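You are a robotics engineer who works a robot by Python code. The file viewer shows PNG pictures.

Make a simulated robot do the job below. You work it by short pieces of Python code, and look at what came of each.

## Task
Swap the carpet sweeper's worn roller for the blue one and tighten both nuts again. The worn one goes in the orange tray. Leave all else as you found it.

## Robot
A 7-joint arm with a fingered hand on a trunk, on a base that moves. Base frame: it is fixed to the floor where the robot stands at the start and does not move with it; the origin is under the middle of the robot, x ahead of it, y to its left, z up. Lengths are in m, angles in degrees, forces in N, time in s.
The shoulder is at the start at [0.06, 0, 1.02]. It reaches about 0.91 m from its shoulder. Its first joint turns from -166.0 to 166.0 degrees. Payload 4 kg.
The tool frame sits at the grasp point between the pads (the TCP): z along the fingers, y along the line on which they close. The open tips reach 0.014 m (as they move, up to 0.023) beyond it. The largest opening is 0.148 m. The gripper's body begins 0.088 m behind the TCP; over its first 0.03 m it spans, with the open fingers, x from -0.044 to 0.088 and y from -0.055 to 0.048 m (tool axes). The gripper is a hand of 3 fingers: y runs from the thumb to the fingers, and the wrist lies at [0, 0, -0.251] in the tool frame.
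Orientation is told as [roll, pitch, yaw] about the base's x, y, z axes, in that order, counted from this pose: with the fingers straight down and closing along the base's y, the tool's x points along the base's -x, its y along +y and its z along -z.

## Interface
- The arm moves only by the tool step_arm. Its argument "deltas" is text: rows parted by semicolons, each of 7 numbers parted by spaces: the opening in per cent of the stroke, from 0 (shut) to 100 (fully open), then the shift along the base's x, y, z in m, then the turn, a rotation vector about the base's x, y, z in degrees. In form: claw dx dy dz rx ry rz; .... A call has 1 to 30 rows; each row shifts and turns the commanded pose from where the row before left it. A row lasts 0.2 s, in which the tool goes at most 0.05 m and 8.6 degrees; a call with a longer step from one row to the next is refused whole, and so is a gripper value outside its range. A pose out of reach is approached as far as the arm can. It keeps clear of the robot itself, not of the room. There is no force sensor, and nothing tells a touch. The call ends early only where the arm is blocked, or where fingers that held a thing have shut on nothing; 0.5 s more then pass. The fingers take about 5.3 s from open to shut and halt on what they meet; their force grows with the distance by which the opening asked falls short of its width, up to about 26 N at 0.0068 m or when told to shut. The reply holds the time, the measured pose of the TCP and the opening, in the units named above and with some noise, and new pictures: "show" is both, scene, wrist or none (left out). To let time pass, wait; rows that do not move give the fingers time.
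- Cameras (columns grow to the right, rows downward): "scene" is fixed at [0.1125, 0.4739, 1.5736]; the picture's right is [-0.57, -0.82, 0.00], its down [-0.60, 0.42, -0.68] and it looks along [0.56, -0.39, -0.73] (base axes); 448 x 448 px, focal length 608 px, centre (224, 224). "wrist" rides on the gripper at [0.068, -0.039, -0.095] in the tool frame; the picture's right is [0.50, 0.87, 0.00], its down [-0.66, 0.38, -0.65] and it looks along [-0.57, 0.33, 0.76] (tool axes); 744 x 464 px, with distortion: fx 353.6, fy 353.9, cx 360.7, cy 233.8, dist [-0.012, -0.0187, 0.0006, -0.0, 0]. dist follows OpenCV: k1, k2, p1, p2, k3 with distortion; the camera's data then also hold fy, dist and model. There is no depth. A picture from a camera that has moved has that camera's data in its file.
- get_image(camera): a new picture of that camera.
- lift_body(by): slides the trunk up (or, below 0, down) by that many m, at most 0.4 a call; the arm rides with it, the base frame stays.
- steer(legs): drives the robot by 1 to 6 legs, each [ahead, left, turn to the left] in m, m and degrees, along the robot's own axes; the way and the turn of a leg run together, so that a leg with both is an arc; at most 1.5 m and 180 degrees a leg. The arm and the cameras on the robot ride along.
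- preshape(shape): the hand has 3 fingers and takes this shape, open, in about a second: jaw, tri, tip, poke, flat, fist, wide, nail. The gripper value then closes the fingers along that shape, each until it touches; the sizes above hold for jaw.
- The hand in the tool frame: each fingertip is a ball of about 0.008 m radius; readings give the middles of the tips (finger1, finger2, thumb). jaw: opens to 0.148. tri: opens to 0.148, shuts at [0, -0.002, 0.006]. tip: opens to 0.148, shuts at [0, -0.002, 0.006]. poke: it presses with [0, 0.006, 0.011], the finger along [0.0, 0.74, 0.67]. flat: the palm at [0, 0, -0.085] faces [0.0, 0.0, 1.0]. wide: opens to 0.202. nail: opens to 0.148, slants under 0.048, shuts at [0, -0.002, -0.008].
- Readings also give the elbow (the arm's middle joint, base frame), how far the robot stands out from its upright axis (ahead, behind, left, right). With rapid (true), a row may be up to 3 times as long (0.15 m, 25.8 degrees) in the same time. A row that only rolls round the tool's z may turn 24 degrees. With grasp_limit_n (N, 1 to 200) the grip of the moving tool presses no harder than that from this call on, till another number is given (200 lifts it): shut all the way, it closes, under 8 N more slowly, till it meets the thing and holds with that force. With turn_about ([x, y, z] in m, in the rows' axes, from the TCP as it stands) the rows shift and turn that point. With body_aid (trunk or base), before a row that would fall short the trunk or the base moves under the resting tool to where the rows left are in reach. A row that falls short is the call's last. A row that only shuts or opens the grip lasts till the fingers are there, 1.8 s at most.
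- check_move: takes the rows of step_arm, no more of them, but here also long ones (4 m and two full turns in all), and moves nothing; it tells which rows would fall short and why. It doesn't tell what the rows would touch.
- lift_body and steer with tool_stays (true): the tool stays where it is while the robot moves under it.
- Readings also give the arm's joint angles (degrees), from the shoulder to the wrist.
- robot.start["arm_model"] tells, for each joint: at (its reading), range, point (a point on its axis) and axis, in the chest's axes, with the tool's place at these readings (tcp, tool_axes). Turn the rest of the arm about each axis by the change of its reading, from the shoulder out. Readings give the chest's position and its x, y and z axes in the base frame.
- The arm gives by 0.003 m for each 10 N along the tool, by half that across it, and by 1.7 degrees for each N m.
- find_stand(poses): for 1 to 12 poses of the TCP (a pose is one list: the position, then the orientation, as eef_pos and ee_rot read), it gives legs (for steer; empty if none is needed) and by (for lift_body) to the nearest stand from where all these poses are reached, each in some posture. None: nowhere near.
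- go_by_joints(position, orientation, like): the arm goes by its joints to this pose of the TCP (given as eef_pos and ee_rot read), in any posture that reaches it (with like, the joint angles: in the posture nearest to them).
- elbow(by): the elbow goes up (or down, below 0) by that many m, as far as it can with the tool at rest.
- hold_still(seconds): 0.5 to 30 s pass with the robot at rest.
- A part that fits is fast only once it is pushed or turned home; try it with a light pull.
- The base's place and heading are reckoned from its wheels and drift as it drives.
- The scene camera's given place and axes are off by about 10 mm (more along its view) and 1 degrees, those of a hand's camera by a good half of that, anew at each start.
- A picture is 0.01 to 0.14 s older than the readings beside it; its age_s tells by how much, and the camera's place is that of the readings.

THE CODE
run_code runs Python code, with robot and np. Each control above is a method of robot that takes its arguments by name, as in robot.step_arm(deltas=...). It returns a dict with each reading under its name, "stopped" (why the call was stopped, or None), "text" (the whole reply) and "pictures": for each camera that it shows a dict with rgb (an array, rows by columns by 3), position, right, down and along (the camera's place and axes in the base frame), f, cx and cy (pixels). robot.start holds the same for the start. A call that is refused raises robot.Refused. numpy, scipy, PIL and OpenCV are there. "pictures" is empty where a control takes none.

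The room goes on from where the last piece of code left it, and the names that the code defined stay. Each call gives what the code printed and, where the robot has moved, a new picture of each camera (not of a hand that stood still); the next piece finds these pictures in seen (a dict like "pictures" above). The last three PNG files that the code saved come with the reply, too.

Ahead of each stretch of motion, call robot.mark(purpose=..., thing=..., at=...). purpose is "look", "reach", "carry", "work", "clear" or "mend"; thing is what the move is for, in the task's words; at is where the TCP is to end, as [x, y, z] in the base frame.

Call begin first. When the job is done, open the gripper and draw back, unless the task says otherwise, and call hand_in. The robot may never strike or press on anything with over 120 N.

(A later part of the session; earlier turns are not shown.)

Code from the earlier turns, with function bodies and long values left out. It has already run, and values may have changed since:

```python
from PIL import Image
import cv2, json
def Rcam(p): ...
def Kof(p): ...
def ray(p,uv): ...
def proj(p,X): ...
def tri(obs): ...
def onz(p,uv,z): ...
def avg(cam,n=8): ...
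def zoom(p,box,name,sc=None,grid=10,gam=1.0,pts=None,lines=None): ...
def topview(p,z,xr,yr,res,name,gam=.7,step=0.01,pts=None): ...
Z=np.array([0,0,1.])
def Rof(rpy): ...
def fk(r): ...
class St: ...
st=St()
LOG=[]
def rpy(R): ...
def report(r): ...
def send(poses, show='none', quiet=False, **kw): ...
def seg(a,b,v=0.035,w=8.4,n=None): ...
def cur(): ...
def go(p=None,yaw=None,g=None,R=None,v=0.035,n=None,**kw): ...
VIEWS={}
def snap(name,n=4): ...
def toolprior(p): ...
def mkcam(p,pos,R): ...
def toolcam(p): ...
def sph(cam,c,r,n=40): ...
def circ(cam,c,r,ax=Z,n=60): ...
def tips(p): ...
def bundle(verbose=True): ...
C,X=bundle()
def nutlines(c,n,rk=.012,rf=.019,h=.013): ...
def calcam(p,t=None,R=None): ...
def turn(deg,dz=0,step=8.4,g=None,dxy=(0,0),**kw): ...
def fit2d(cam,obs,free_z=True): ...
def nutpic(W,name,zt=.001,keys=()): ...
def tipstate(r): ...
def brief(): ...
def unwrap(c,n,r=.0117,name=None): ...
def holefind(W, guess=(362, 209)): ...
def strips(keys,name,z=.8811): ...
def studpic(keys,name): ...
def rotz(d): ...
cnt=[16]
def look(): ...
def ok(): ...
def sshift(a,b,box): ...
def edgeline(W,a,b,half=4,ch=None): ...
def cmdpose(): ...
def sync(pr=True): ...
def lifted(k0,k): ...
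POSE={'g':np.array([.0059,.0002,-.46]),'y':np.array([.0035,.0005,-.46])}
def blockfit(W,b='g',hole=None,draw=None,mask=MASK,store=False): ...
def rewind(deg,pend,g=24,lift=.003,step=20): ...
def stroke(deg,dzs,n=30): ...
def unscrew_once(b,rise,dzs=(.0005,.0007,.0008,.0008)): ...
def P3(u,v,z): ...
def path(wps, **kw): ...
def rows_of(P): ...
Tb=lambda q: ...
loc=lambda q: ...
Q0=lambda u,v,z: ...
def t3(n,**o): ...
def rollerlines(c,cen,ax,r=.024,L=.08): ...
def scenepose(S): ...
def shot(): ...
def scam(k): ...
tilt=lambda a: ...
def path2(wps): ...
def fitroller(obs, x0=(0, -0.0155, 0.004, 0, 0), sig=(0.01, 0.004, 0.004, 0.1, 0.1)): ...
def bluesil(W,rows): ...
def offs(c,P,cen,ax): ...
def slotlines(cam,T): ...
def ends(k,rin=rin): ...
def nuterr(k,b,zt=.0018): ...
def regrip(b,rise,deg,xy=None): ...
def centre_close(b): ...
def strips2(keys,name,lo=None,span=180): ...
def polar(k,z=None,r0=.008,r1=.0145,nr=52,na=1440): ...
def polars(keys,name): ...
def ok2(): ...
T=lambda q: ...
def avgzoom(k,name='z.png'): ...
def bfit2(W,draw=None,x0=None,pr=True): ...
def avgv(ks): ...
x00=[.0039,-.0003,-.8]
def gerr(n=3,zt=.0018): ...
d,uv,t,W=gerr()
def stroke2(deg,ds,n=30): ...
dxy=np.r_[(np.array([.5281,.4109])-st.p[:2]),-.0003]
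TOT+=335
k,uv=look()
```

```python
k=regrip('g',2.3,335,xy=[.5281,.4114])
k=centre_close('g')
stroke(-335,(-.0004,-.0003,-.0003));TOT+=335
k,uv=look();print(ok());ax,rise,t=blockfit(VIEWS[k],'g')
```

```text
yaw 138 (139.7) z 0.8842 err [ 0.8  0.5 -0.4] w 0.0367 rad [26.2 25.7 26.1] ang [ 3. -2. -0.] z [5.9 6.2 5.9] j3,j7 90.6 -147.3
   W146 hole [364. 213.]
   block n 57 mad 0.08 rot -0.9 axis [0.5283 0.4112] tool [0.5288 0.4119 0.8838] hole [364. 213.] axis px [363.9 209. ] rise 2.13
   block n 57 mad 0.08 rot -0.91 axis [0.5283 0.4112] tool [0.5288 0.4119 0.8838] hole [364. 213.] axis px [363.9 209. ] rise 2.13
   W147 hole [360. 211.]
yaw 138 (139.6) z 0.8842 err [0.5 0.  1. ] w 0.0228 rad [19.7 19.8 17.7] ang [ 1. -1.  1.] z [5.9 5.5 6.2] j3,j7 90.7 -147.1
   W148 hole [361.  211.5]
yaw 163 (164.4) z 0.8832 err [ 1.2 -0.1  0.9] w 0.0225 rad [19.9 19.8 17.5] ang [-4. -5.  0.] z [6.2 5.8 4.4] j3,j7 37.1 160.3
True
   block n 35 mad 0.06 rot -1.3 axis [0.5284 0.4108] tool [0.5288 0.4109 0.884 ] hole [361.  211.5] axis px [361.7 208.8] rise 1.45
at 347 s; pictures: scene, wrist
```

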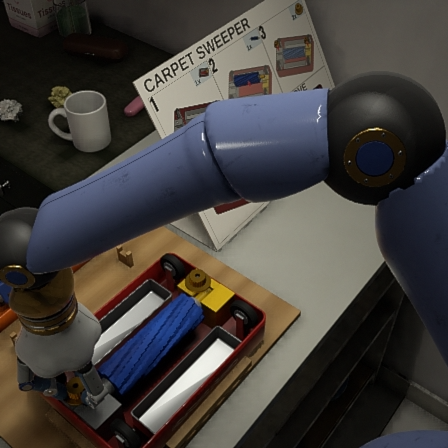

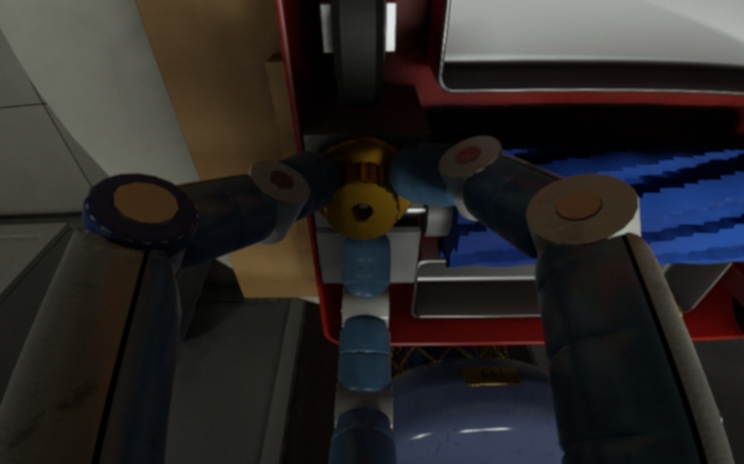

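```python
k=regrip('g',1.3,335,xy=[.5280,.4112])
k=centre_close('g');a0_=tipstate(st.r)[1][:2].mean()
lag=lambda:a0_-tipstate(st.r)[1][:2].mean()
rs_=blockfit(VIEWS[k],'g')[1]
stroke(-290,(-.0003,-.0003,-.0003),n=26);TOT+=290;print('lag',lag())
if ok() and lag()<11:
    turn(-45,quiet=True,step=11.3);TOT+=45;print('lag',lag())
k,uv=look();print(ok(),TOT);ax,rise,t=blockfit(VIEWS[k],'g')
```

```text
yaw 138 (139.4) z 0.8832 err [ 0.4 -0.3 -0.4] w 0.0354 rad [24.6 24.9 26.5] ang [-1. -2. -1.] z [6.3 6.1 6. ] j3,j7 90.8 -147.2
   W149 hole [359.5 213. ]
   block n 58 mad 0.24 rot -0.85 axis [0.5285 0.4114] tool [0.5283 0.4108 0.8829] hole [359.5 213. ] axis px [359.6 209.6] rise 1.76
   block n 58 mad 0.24 rot -0.85 axis [0.5285 0.4114] tool [0.5283 0.4108 0.8829] hole [359.5 213. ] axis px [359.6 209.6] rise 1.76
   W150 hole [359. 210.]
yaw 138 (139.7) z 0.8832 err [ 0.5 -0.3  1.1] w 0.0189 rad [18.7 19.8 18.2] ang [-3. -6. -2.] z [7.1 5.9 6.5] j3,j7 90.9 -147.3
   block n 58 mad 0.31 rot -0.33 axis [0.5281 0.4114] tool [0.5285 0.4106 0.8844] hole [359. 210.] axis px [359.4 208.1] rise 1.02
lag -0.23611985199113406
yaw -152 (-150.4) z 0.8823 err [0.8 0.7 1.3] w 0.0198 rad [18.7 19.6 17.1] ang [-3. -5. -1.] z [7.1 7.4 5.8] j3,j7 47.0 120.9
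lag 1.1234878596510498
   W151 hole [363.5 210.5]
yaw 163 (164.2) z 0.8823 err [1.  0.8 1.2] w 0.0198 rad [20.8 19.  17.1] ang [-4. -8. -1.] z [6.3 7.2 5.8] j3,j7 37.5 160.9
True 1343
   block n 35 mad 0.06 rot -0.7 axis [0.5285 0.4119] tool [0.5287 0.4119 0.8833] hole [363.5 210.5] axis px [361.1 209.4] rise 0.57
at 360 s; pictures: scene, wrist
```

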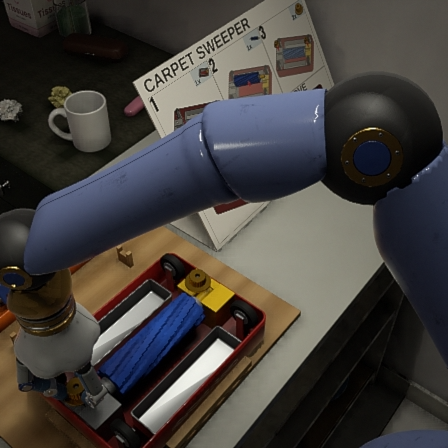

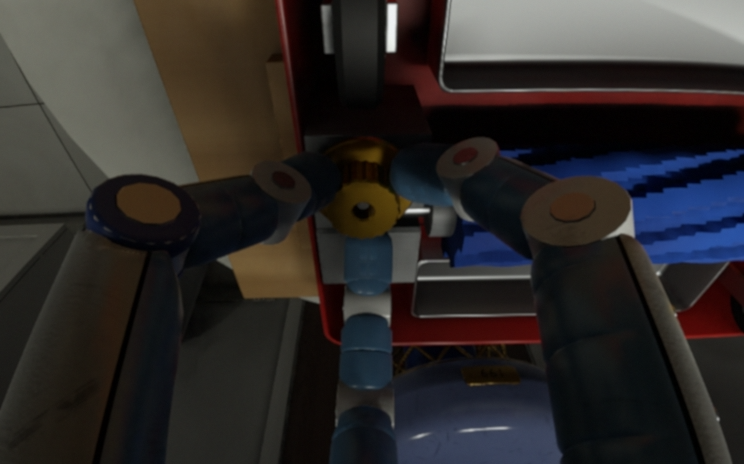

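```python
go(g=24,n=1,quiet=True,grasp_limit_n=11);sync(False)
rewind(335,[.5280,.4113,.8821]);brief();sync(False);k=look()[0];blockfit(VIEWS[k],'g',store=True)
k=centre_close('g');a0_=tipstate(st.r)[1][:2].mean();kg=[k]
turn(-84,quiet=True,step=12);tot=84;k,uv=look();kg.append(k);print(tot,'lag',lag())
while ok() and lag()<8 and tot<270:
    turn(-30,quiet=True,step=10);tot+=30;k,uv=look();kg.append(k);print(tot,'lag',lag())
polars(kg,'polar.png')
```

```text
yaw 138 (139.5) z 0.8821 err [ 1.7  0.2 -0.6] w 0.0346 rad [26.6 26.  24.6] ang [ 1. -1.  0.] z [5.7 6.4 6. ] j3,j7 91.2 -146.9
   W152 hole [363.  213.5]
   block n 57 mad 0.16 rot -0.41 axis [0.5293 0.4116] tool [0.5295 0.4119 0.8814] hole [363.  213.5] axis px [362.4 212.7] rise 0.41
   block n 56 mad 0.16 rot -0.4 axis [0.5293 0.4117] tool [0.5295 0.4119 0.8814] hole [363.  213.5] axis px [362.4 212.7] rise 0.4
   W153 hole [362. 212.]
yaw 138 (139.3) z 0.8822 err [0.9 0.8 0.2] w 0.0227 rad [20.4 20.  17.9] ang [-0. -2.  0.] z [6.8 5.2 5.1] j3,j7 91.1 -146.7
   W154 hole [361.5 211. ]
84 lag 2.5668923230465737
yaw 54 (55.4) z 0.8822 err [ 1.   1.1 -0.3] w 0.0236 rad [20.1 18.7 17.9] ang [-4. -3.  2.] z [5.7 4.9 4.9] j3,j7 82.6 -66.0
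   W155 hole [362.5 211. ]
114 lag 7.163820381573416
yaw 24 (25.6) z 0.8822 err [2.  0.6 0.7] w 0.0235 rad [21.3 18.4 17.9] ang [-10.  -6.   2.] z [6.  4.7 4.9] j3,j7 79.8 -37.4
   W156 hole [360.5 213. ]
144 lag 20.671736457083313
yaw -6 (-4.2) z 0.8822 err [ 0.5 -0.3  0.7] w 0.0232 rad [21.4 22.1 16.2] ang [-24. -20.   2.] z [5.9 4.7 5.8] j3,j7 75.8 -9.6
at 371 s; pictures: scene, wrist, polar.png
```

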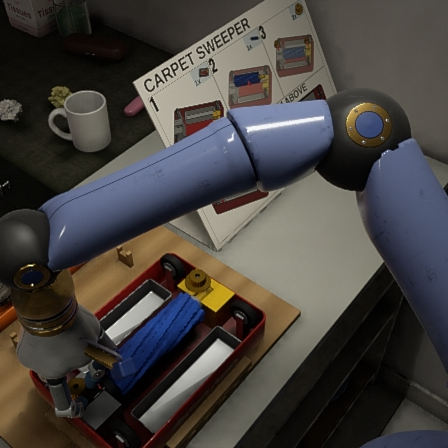

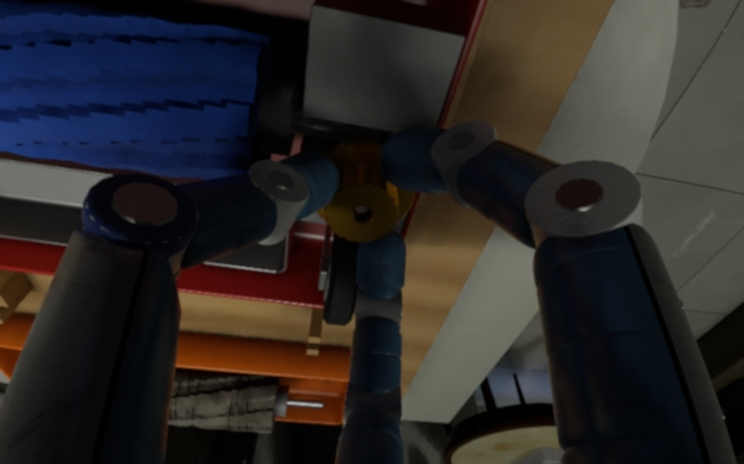

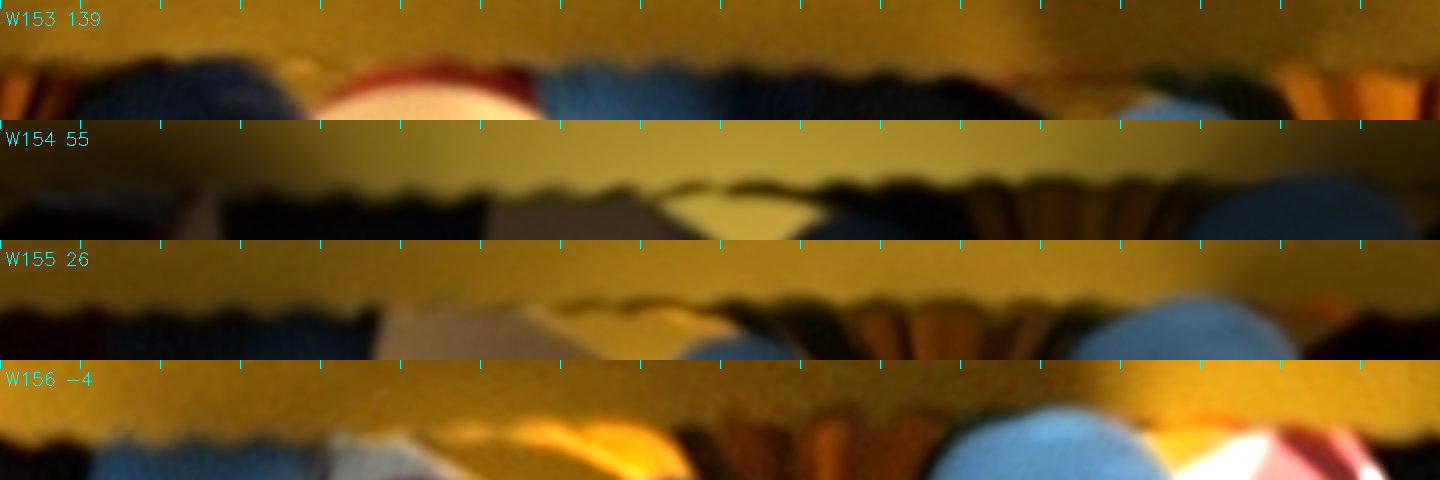

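```python
n_=0
while ok2() and lag()<37 and n_<4:
    dd=12 if lag()<28 else 8
    turn(-dd,quiet=True);tot+=dd;n_+=1;k,uv=look();kg.append(k);print(tot,'lag',lag())
polars(kg[2:],'polar.png')
```

```text
yaw -6 (-4.2) z 0.8822 err [ 0.5 -0.3  0.7] w 0.0232 rad [21.4 22.1 16.2] ang [-24. -20.   2.] z [5.9 4.7 5.8] j3,j7 75.8 -9.6
   W157 hole [362.  215.5]
156 lag 28.905426959222098
yaw -18 (-16.0) z 0.8822 err [ 0.2 -0.6  0.4] w 0.0228 rad [20.4 22.3 16.2] ang [-30. -30.   2.] z [5.6 4.8 5.8] j3,j7 73.5 1.2
   W158 hole [361. 217.]
164 lag 34.61335806416831
yaw -26 (-24.3) z 0.8822 err [-1.  -0.   0.5] w 0.0227 rad [20.5 22.8 16.2] ang [-36. -35.   2.] z [3.6 4.8 5.8] j3,j7 73.1 9.3
   W159 hole [359.5 219.5]
172 lag 38.28973487479011
yaw -34 (-32.1) z 0.8822 err [-1.1  0.5  0.6] w 0.0224 rad [20.2 23.6 16.2] ang [-40. -39.   2.] z [4.  4.3 5.8] j3,j7 71.6 16.1
at 372 s; pictures: scene, wrist, polar.png
```

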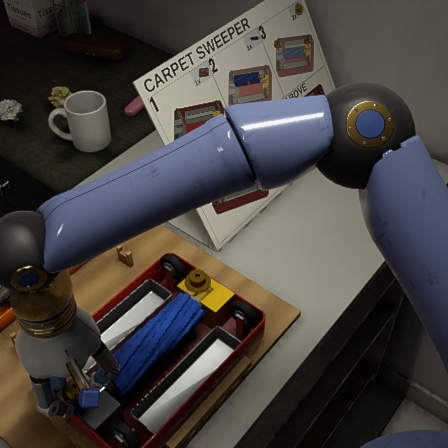

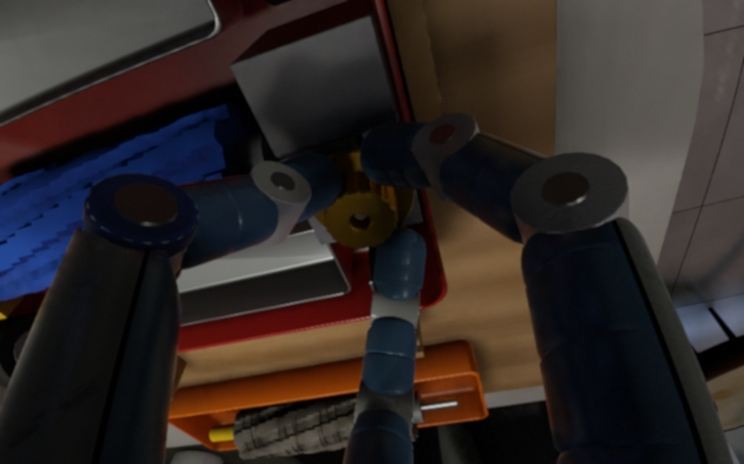

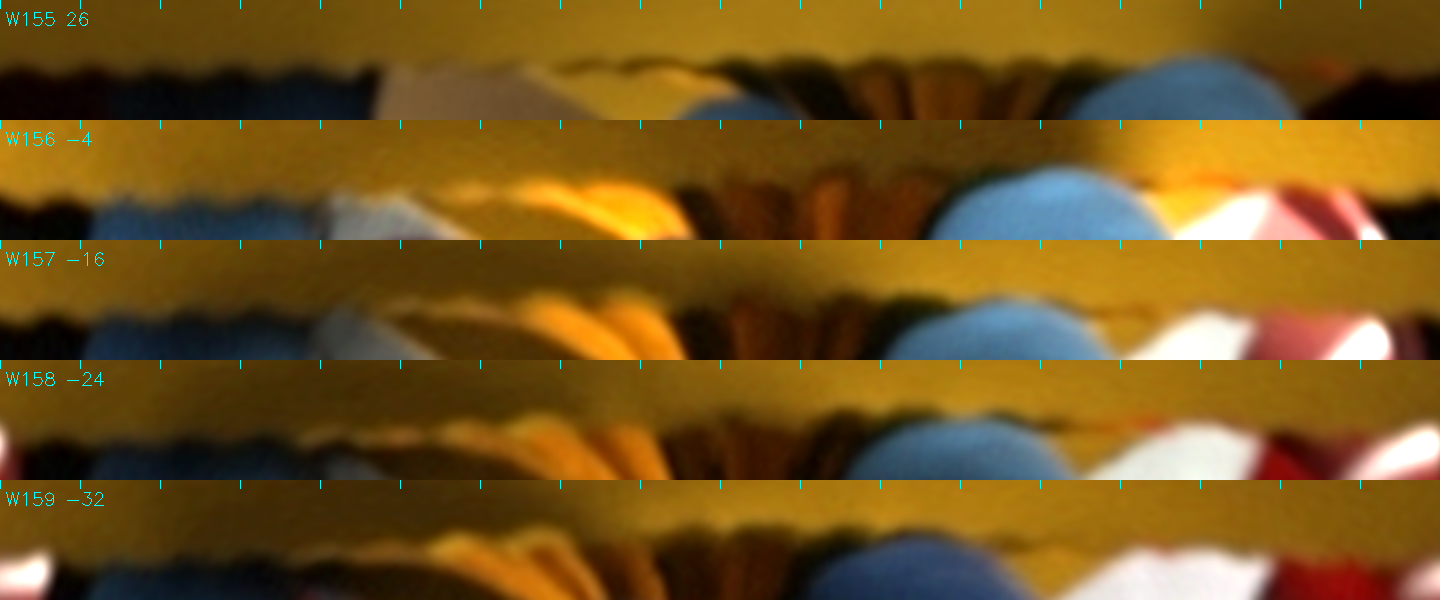

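```python
robot.mark(purpose='clear',thing='nut',at=[.47,.27,1.04])
go(g=26,n=1,quiet=True);sync();brief();kG=look()[0]
p0=st.p.copy()
P=path([(1,p0+[0,0,.008],0,26),(3,p0+[0,-.002,.045],0,30),(7,[.49,.32,1.015],0,70),(10,[.47,.27,1.04],0,70)])
send(P,quiet=True);brief()
k=shot()
studpic(['W5','W6',kG,'W152','W42','W108','W110','W113'],'stud.png')
```

```text
yaw -34 (-32.6) z 0.8822 err [-0.1  0.2  0.6] w 0.0384 rad [28.2 29.5 27. ] ang [-0.  3. -1.] z [6.2 6.2 6.3] j3,j7 71.5 16.5
   W160 hole [362.5 217. ]
yaw -34 (-32.6) z 1.0400 err [ 0.3 -0.4  0.5] w 0.0995 rad [58.7 60.5 58.5] ang [ 1.  0. -0.] z [5.3 6.7 5.9] j3,j7 101.9 3.9
at 376 s; pictures: scene, wrist, stud.png
```

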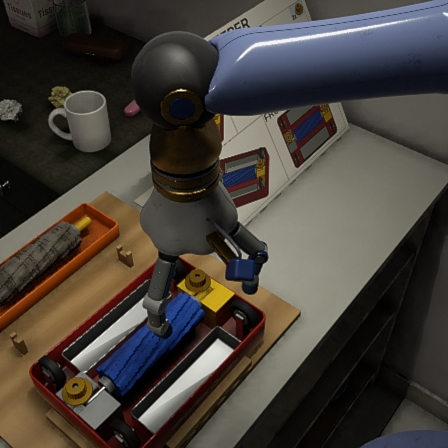

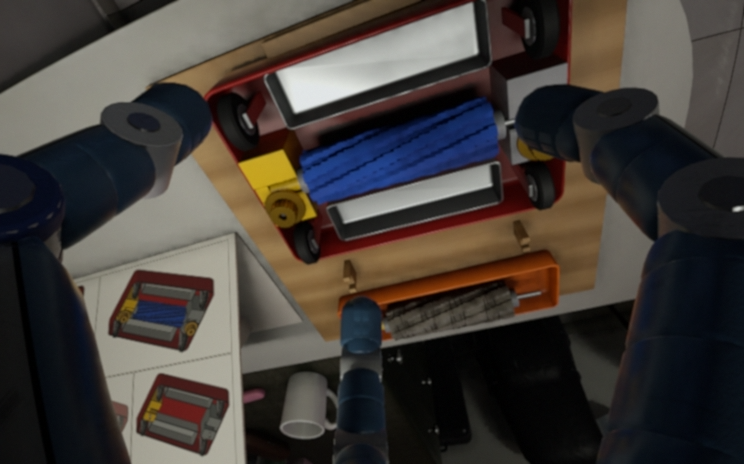

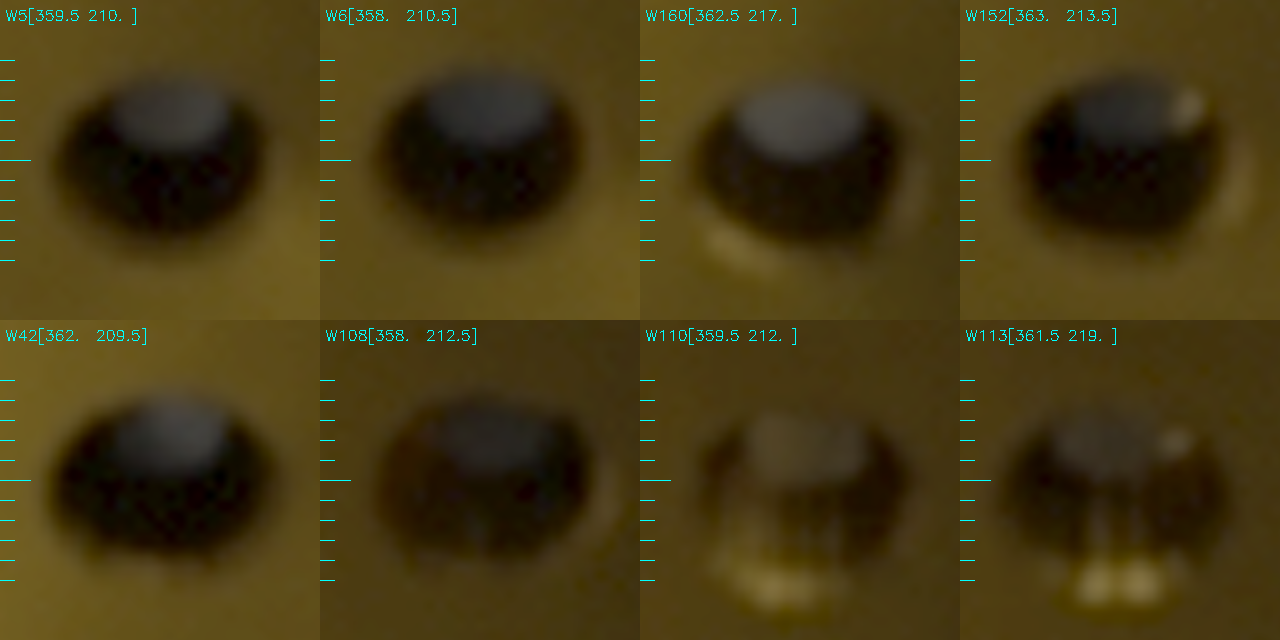

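```python
print([k for k in VIEWS if k[0]!='W'][:12], list(C.keys())[:12])
S0=C['S']['rgb'];S1=robot.get_image(camera='scene')['pictures']['scene']['rgb']
f=lambda a:cv2.resize((255*(a/255.)**.7).astype(np.uint8),(800,800),interpolation=cv2.INTER_CUBIC)
Image.fromarray(np.hstack([f(S0),f(S1)])).save('cmp.png')
Wf=VIEWS['W%d'%cnt[0]]['rgb'];Image.fromarray(cv2.resize((255*(Wf[0:360,190:620]/255.)**.7).astype(np.uint8),None,fx=3,fy=3,interpolation=cv2.INTER_CUBIC)).save('fin.png')
```

```text
[] ['S', 'W0', 'W1', 'W2', 'W3', 'W4']
at 376 s; pictures: cmp.png, fin.png
```

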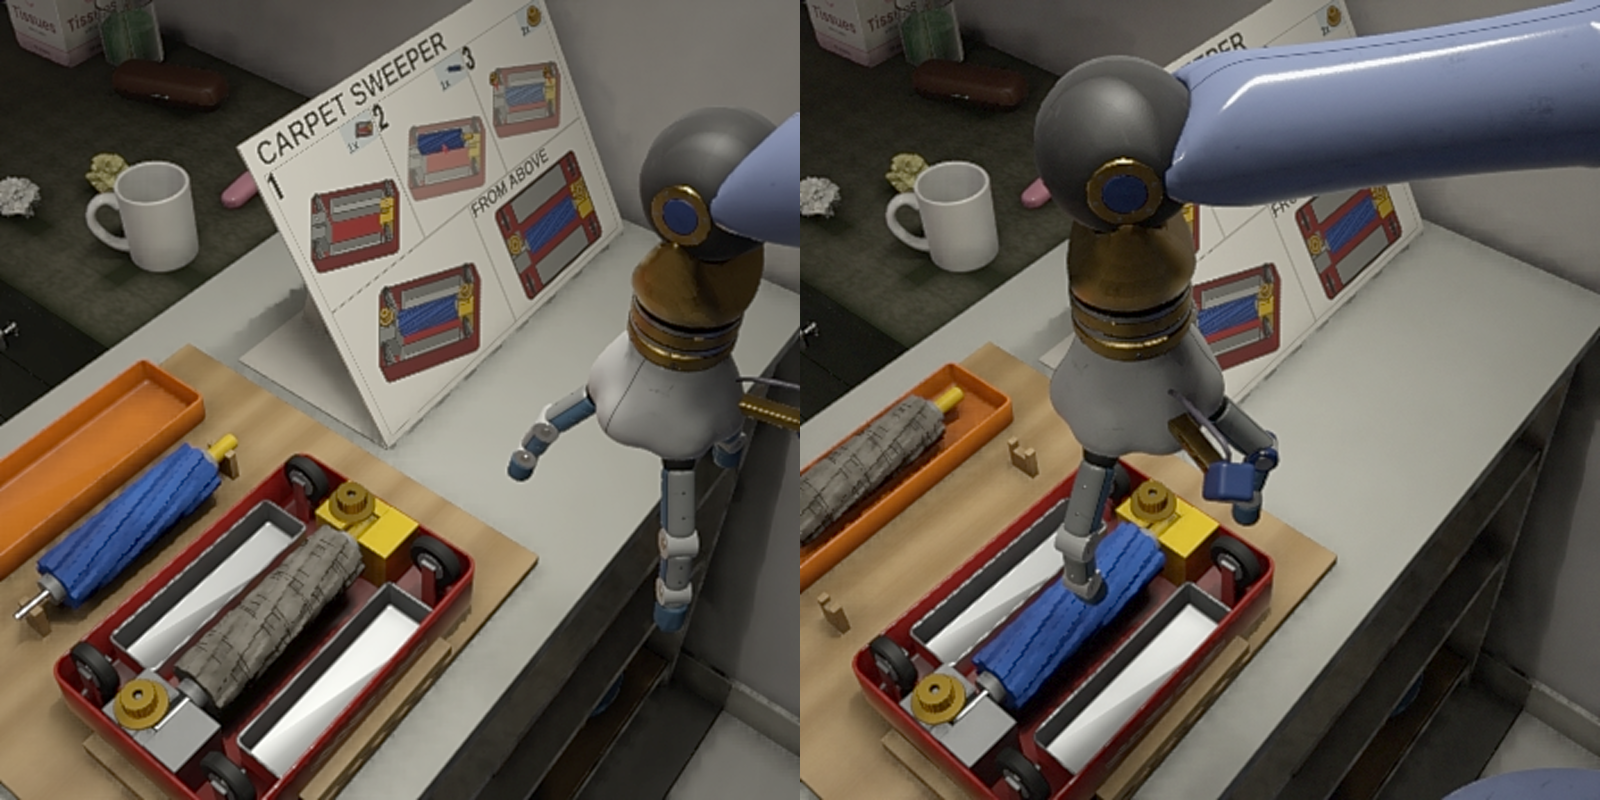

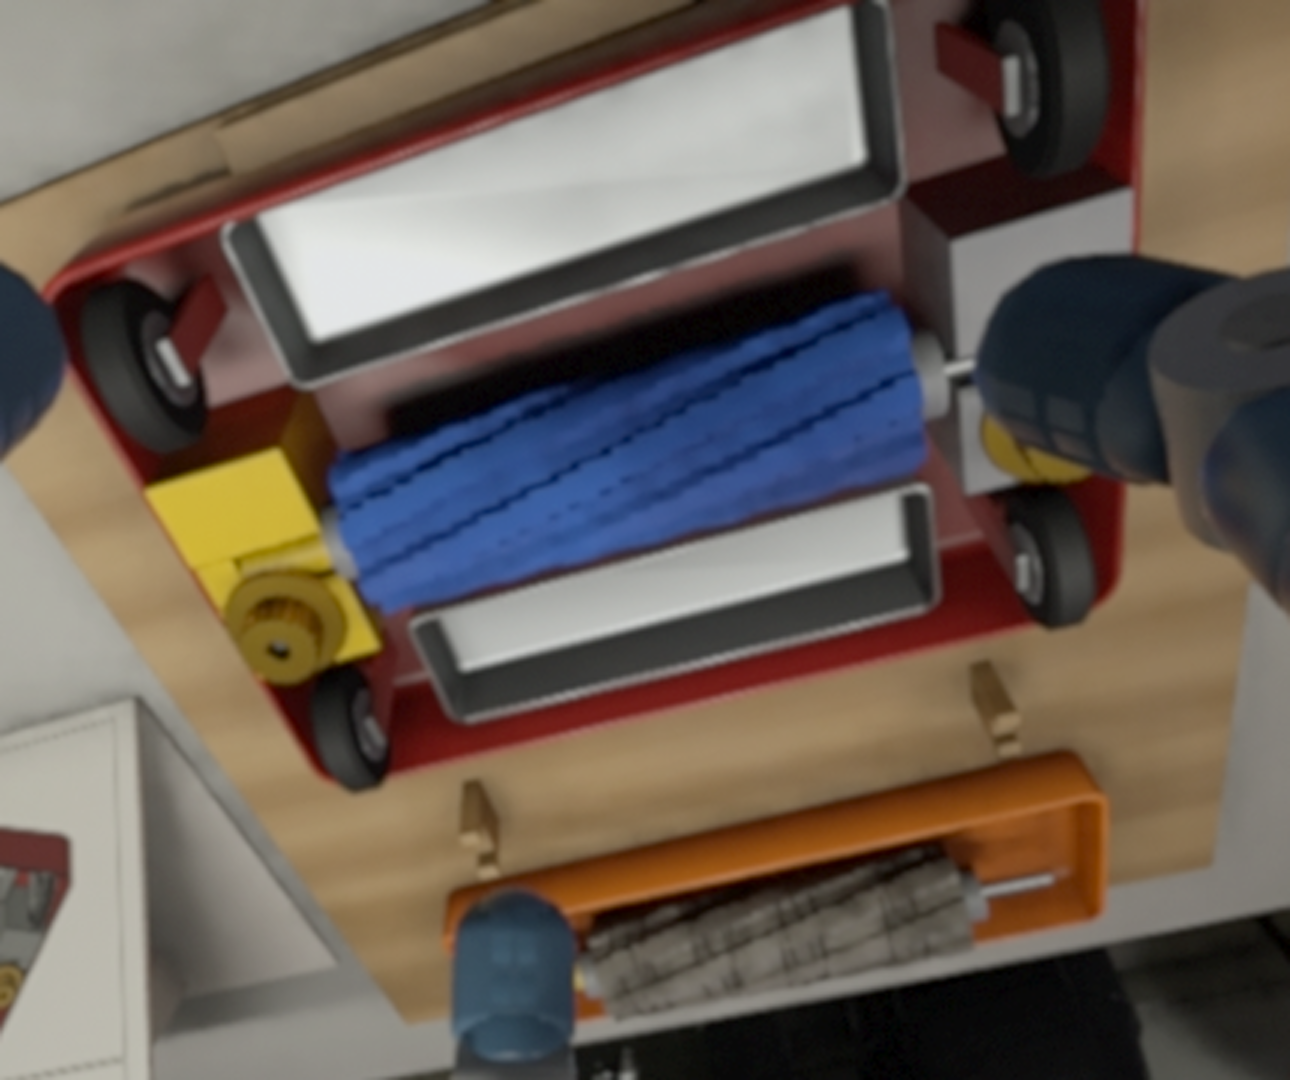

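Request:
hand_in()

```text
Handed in.
```

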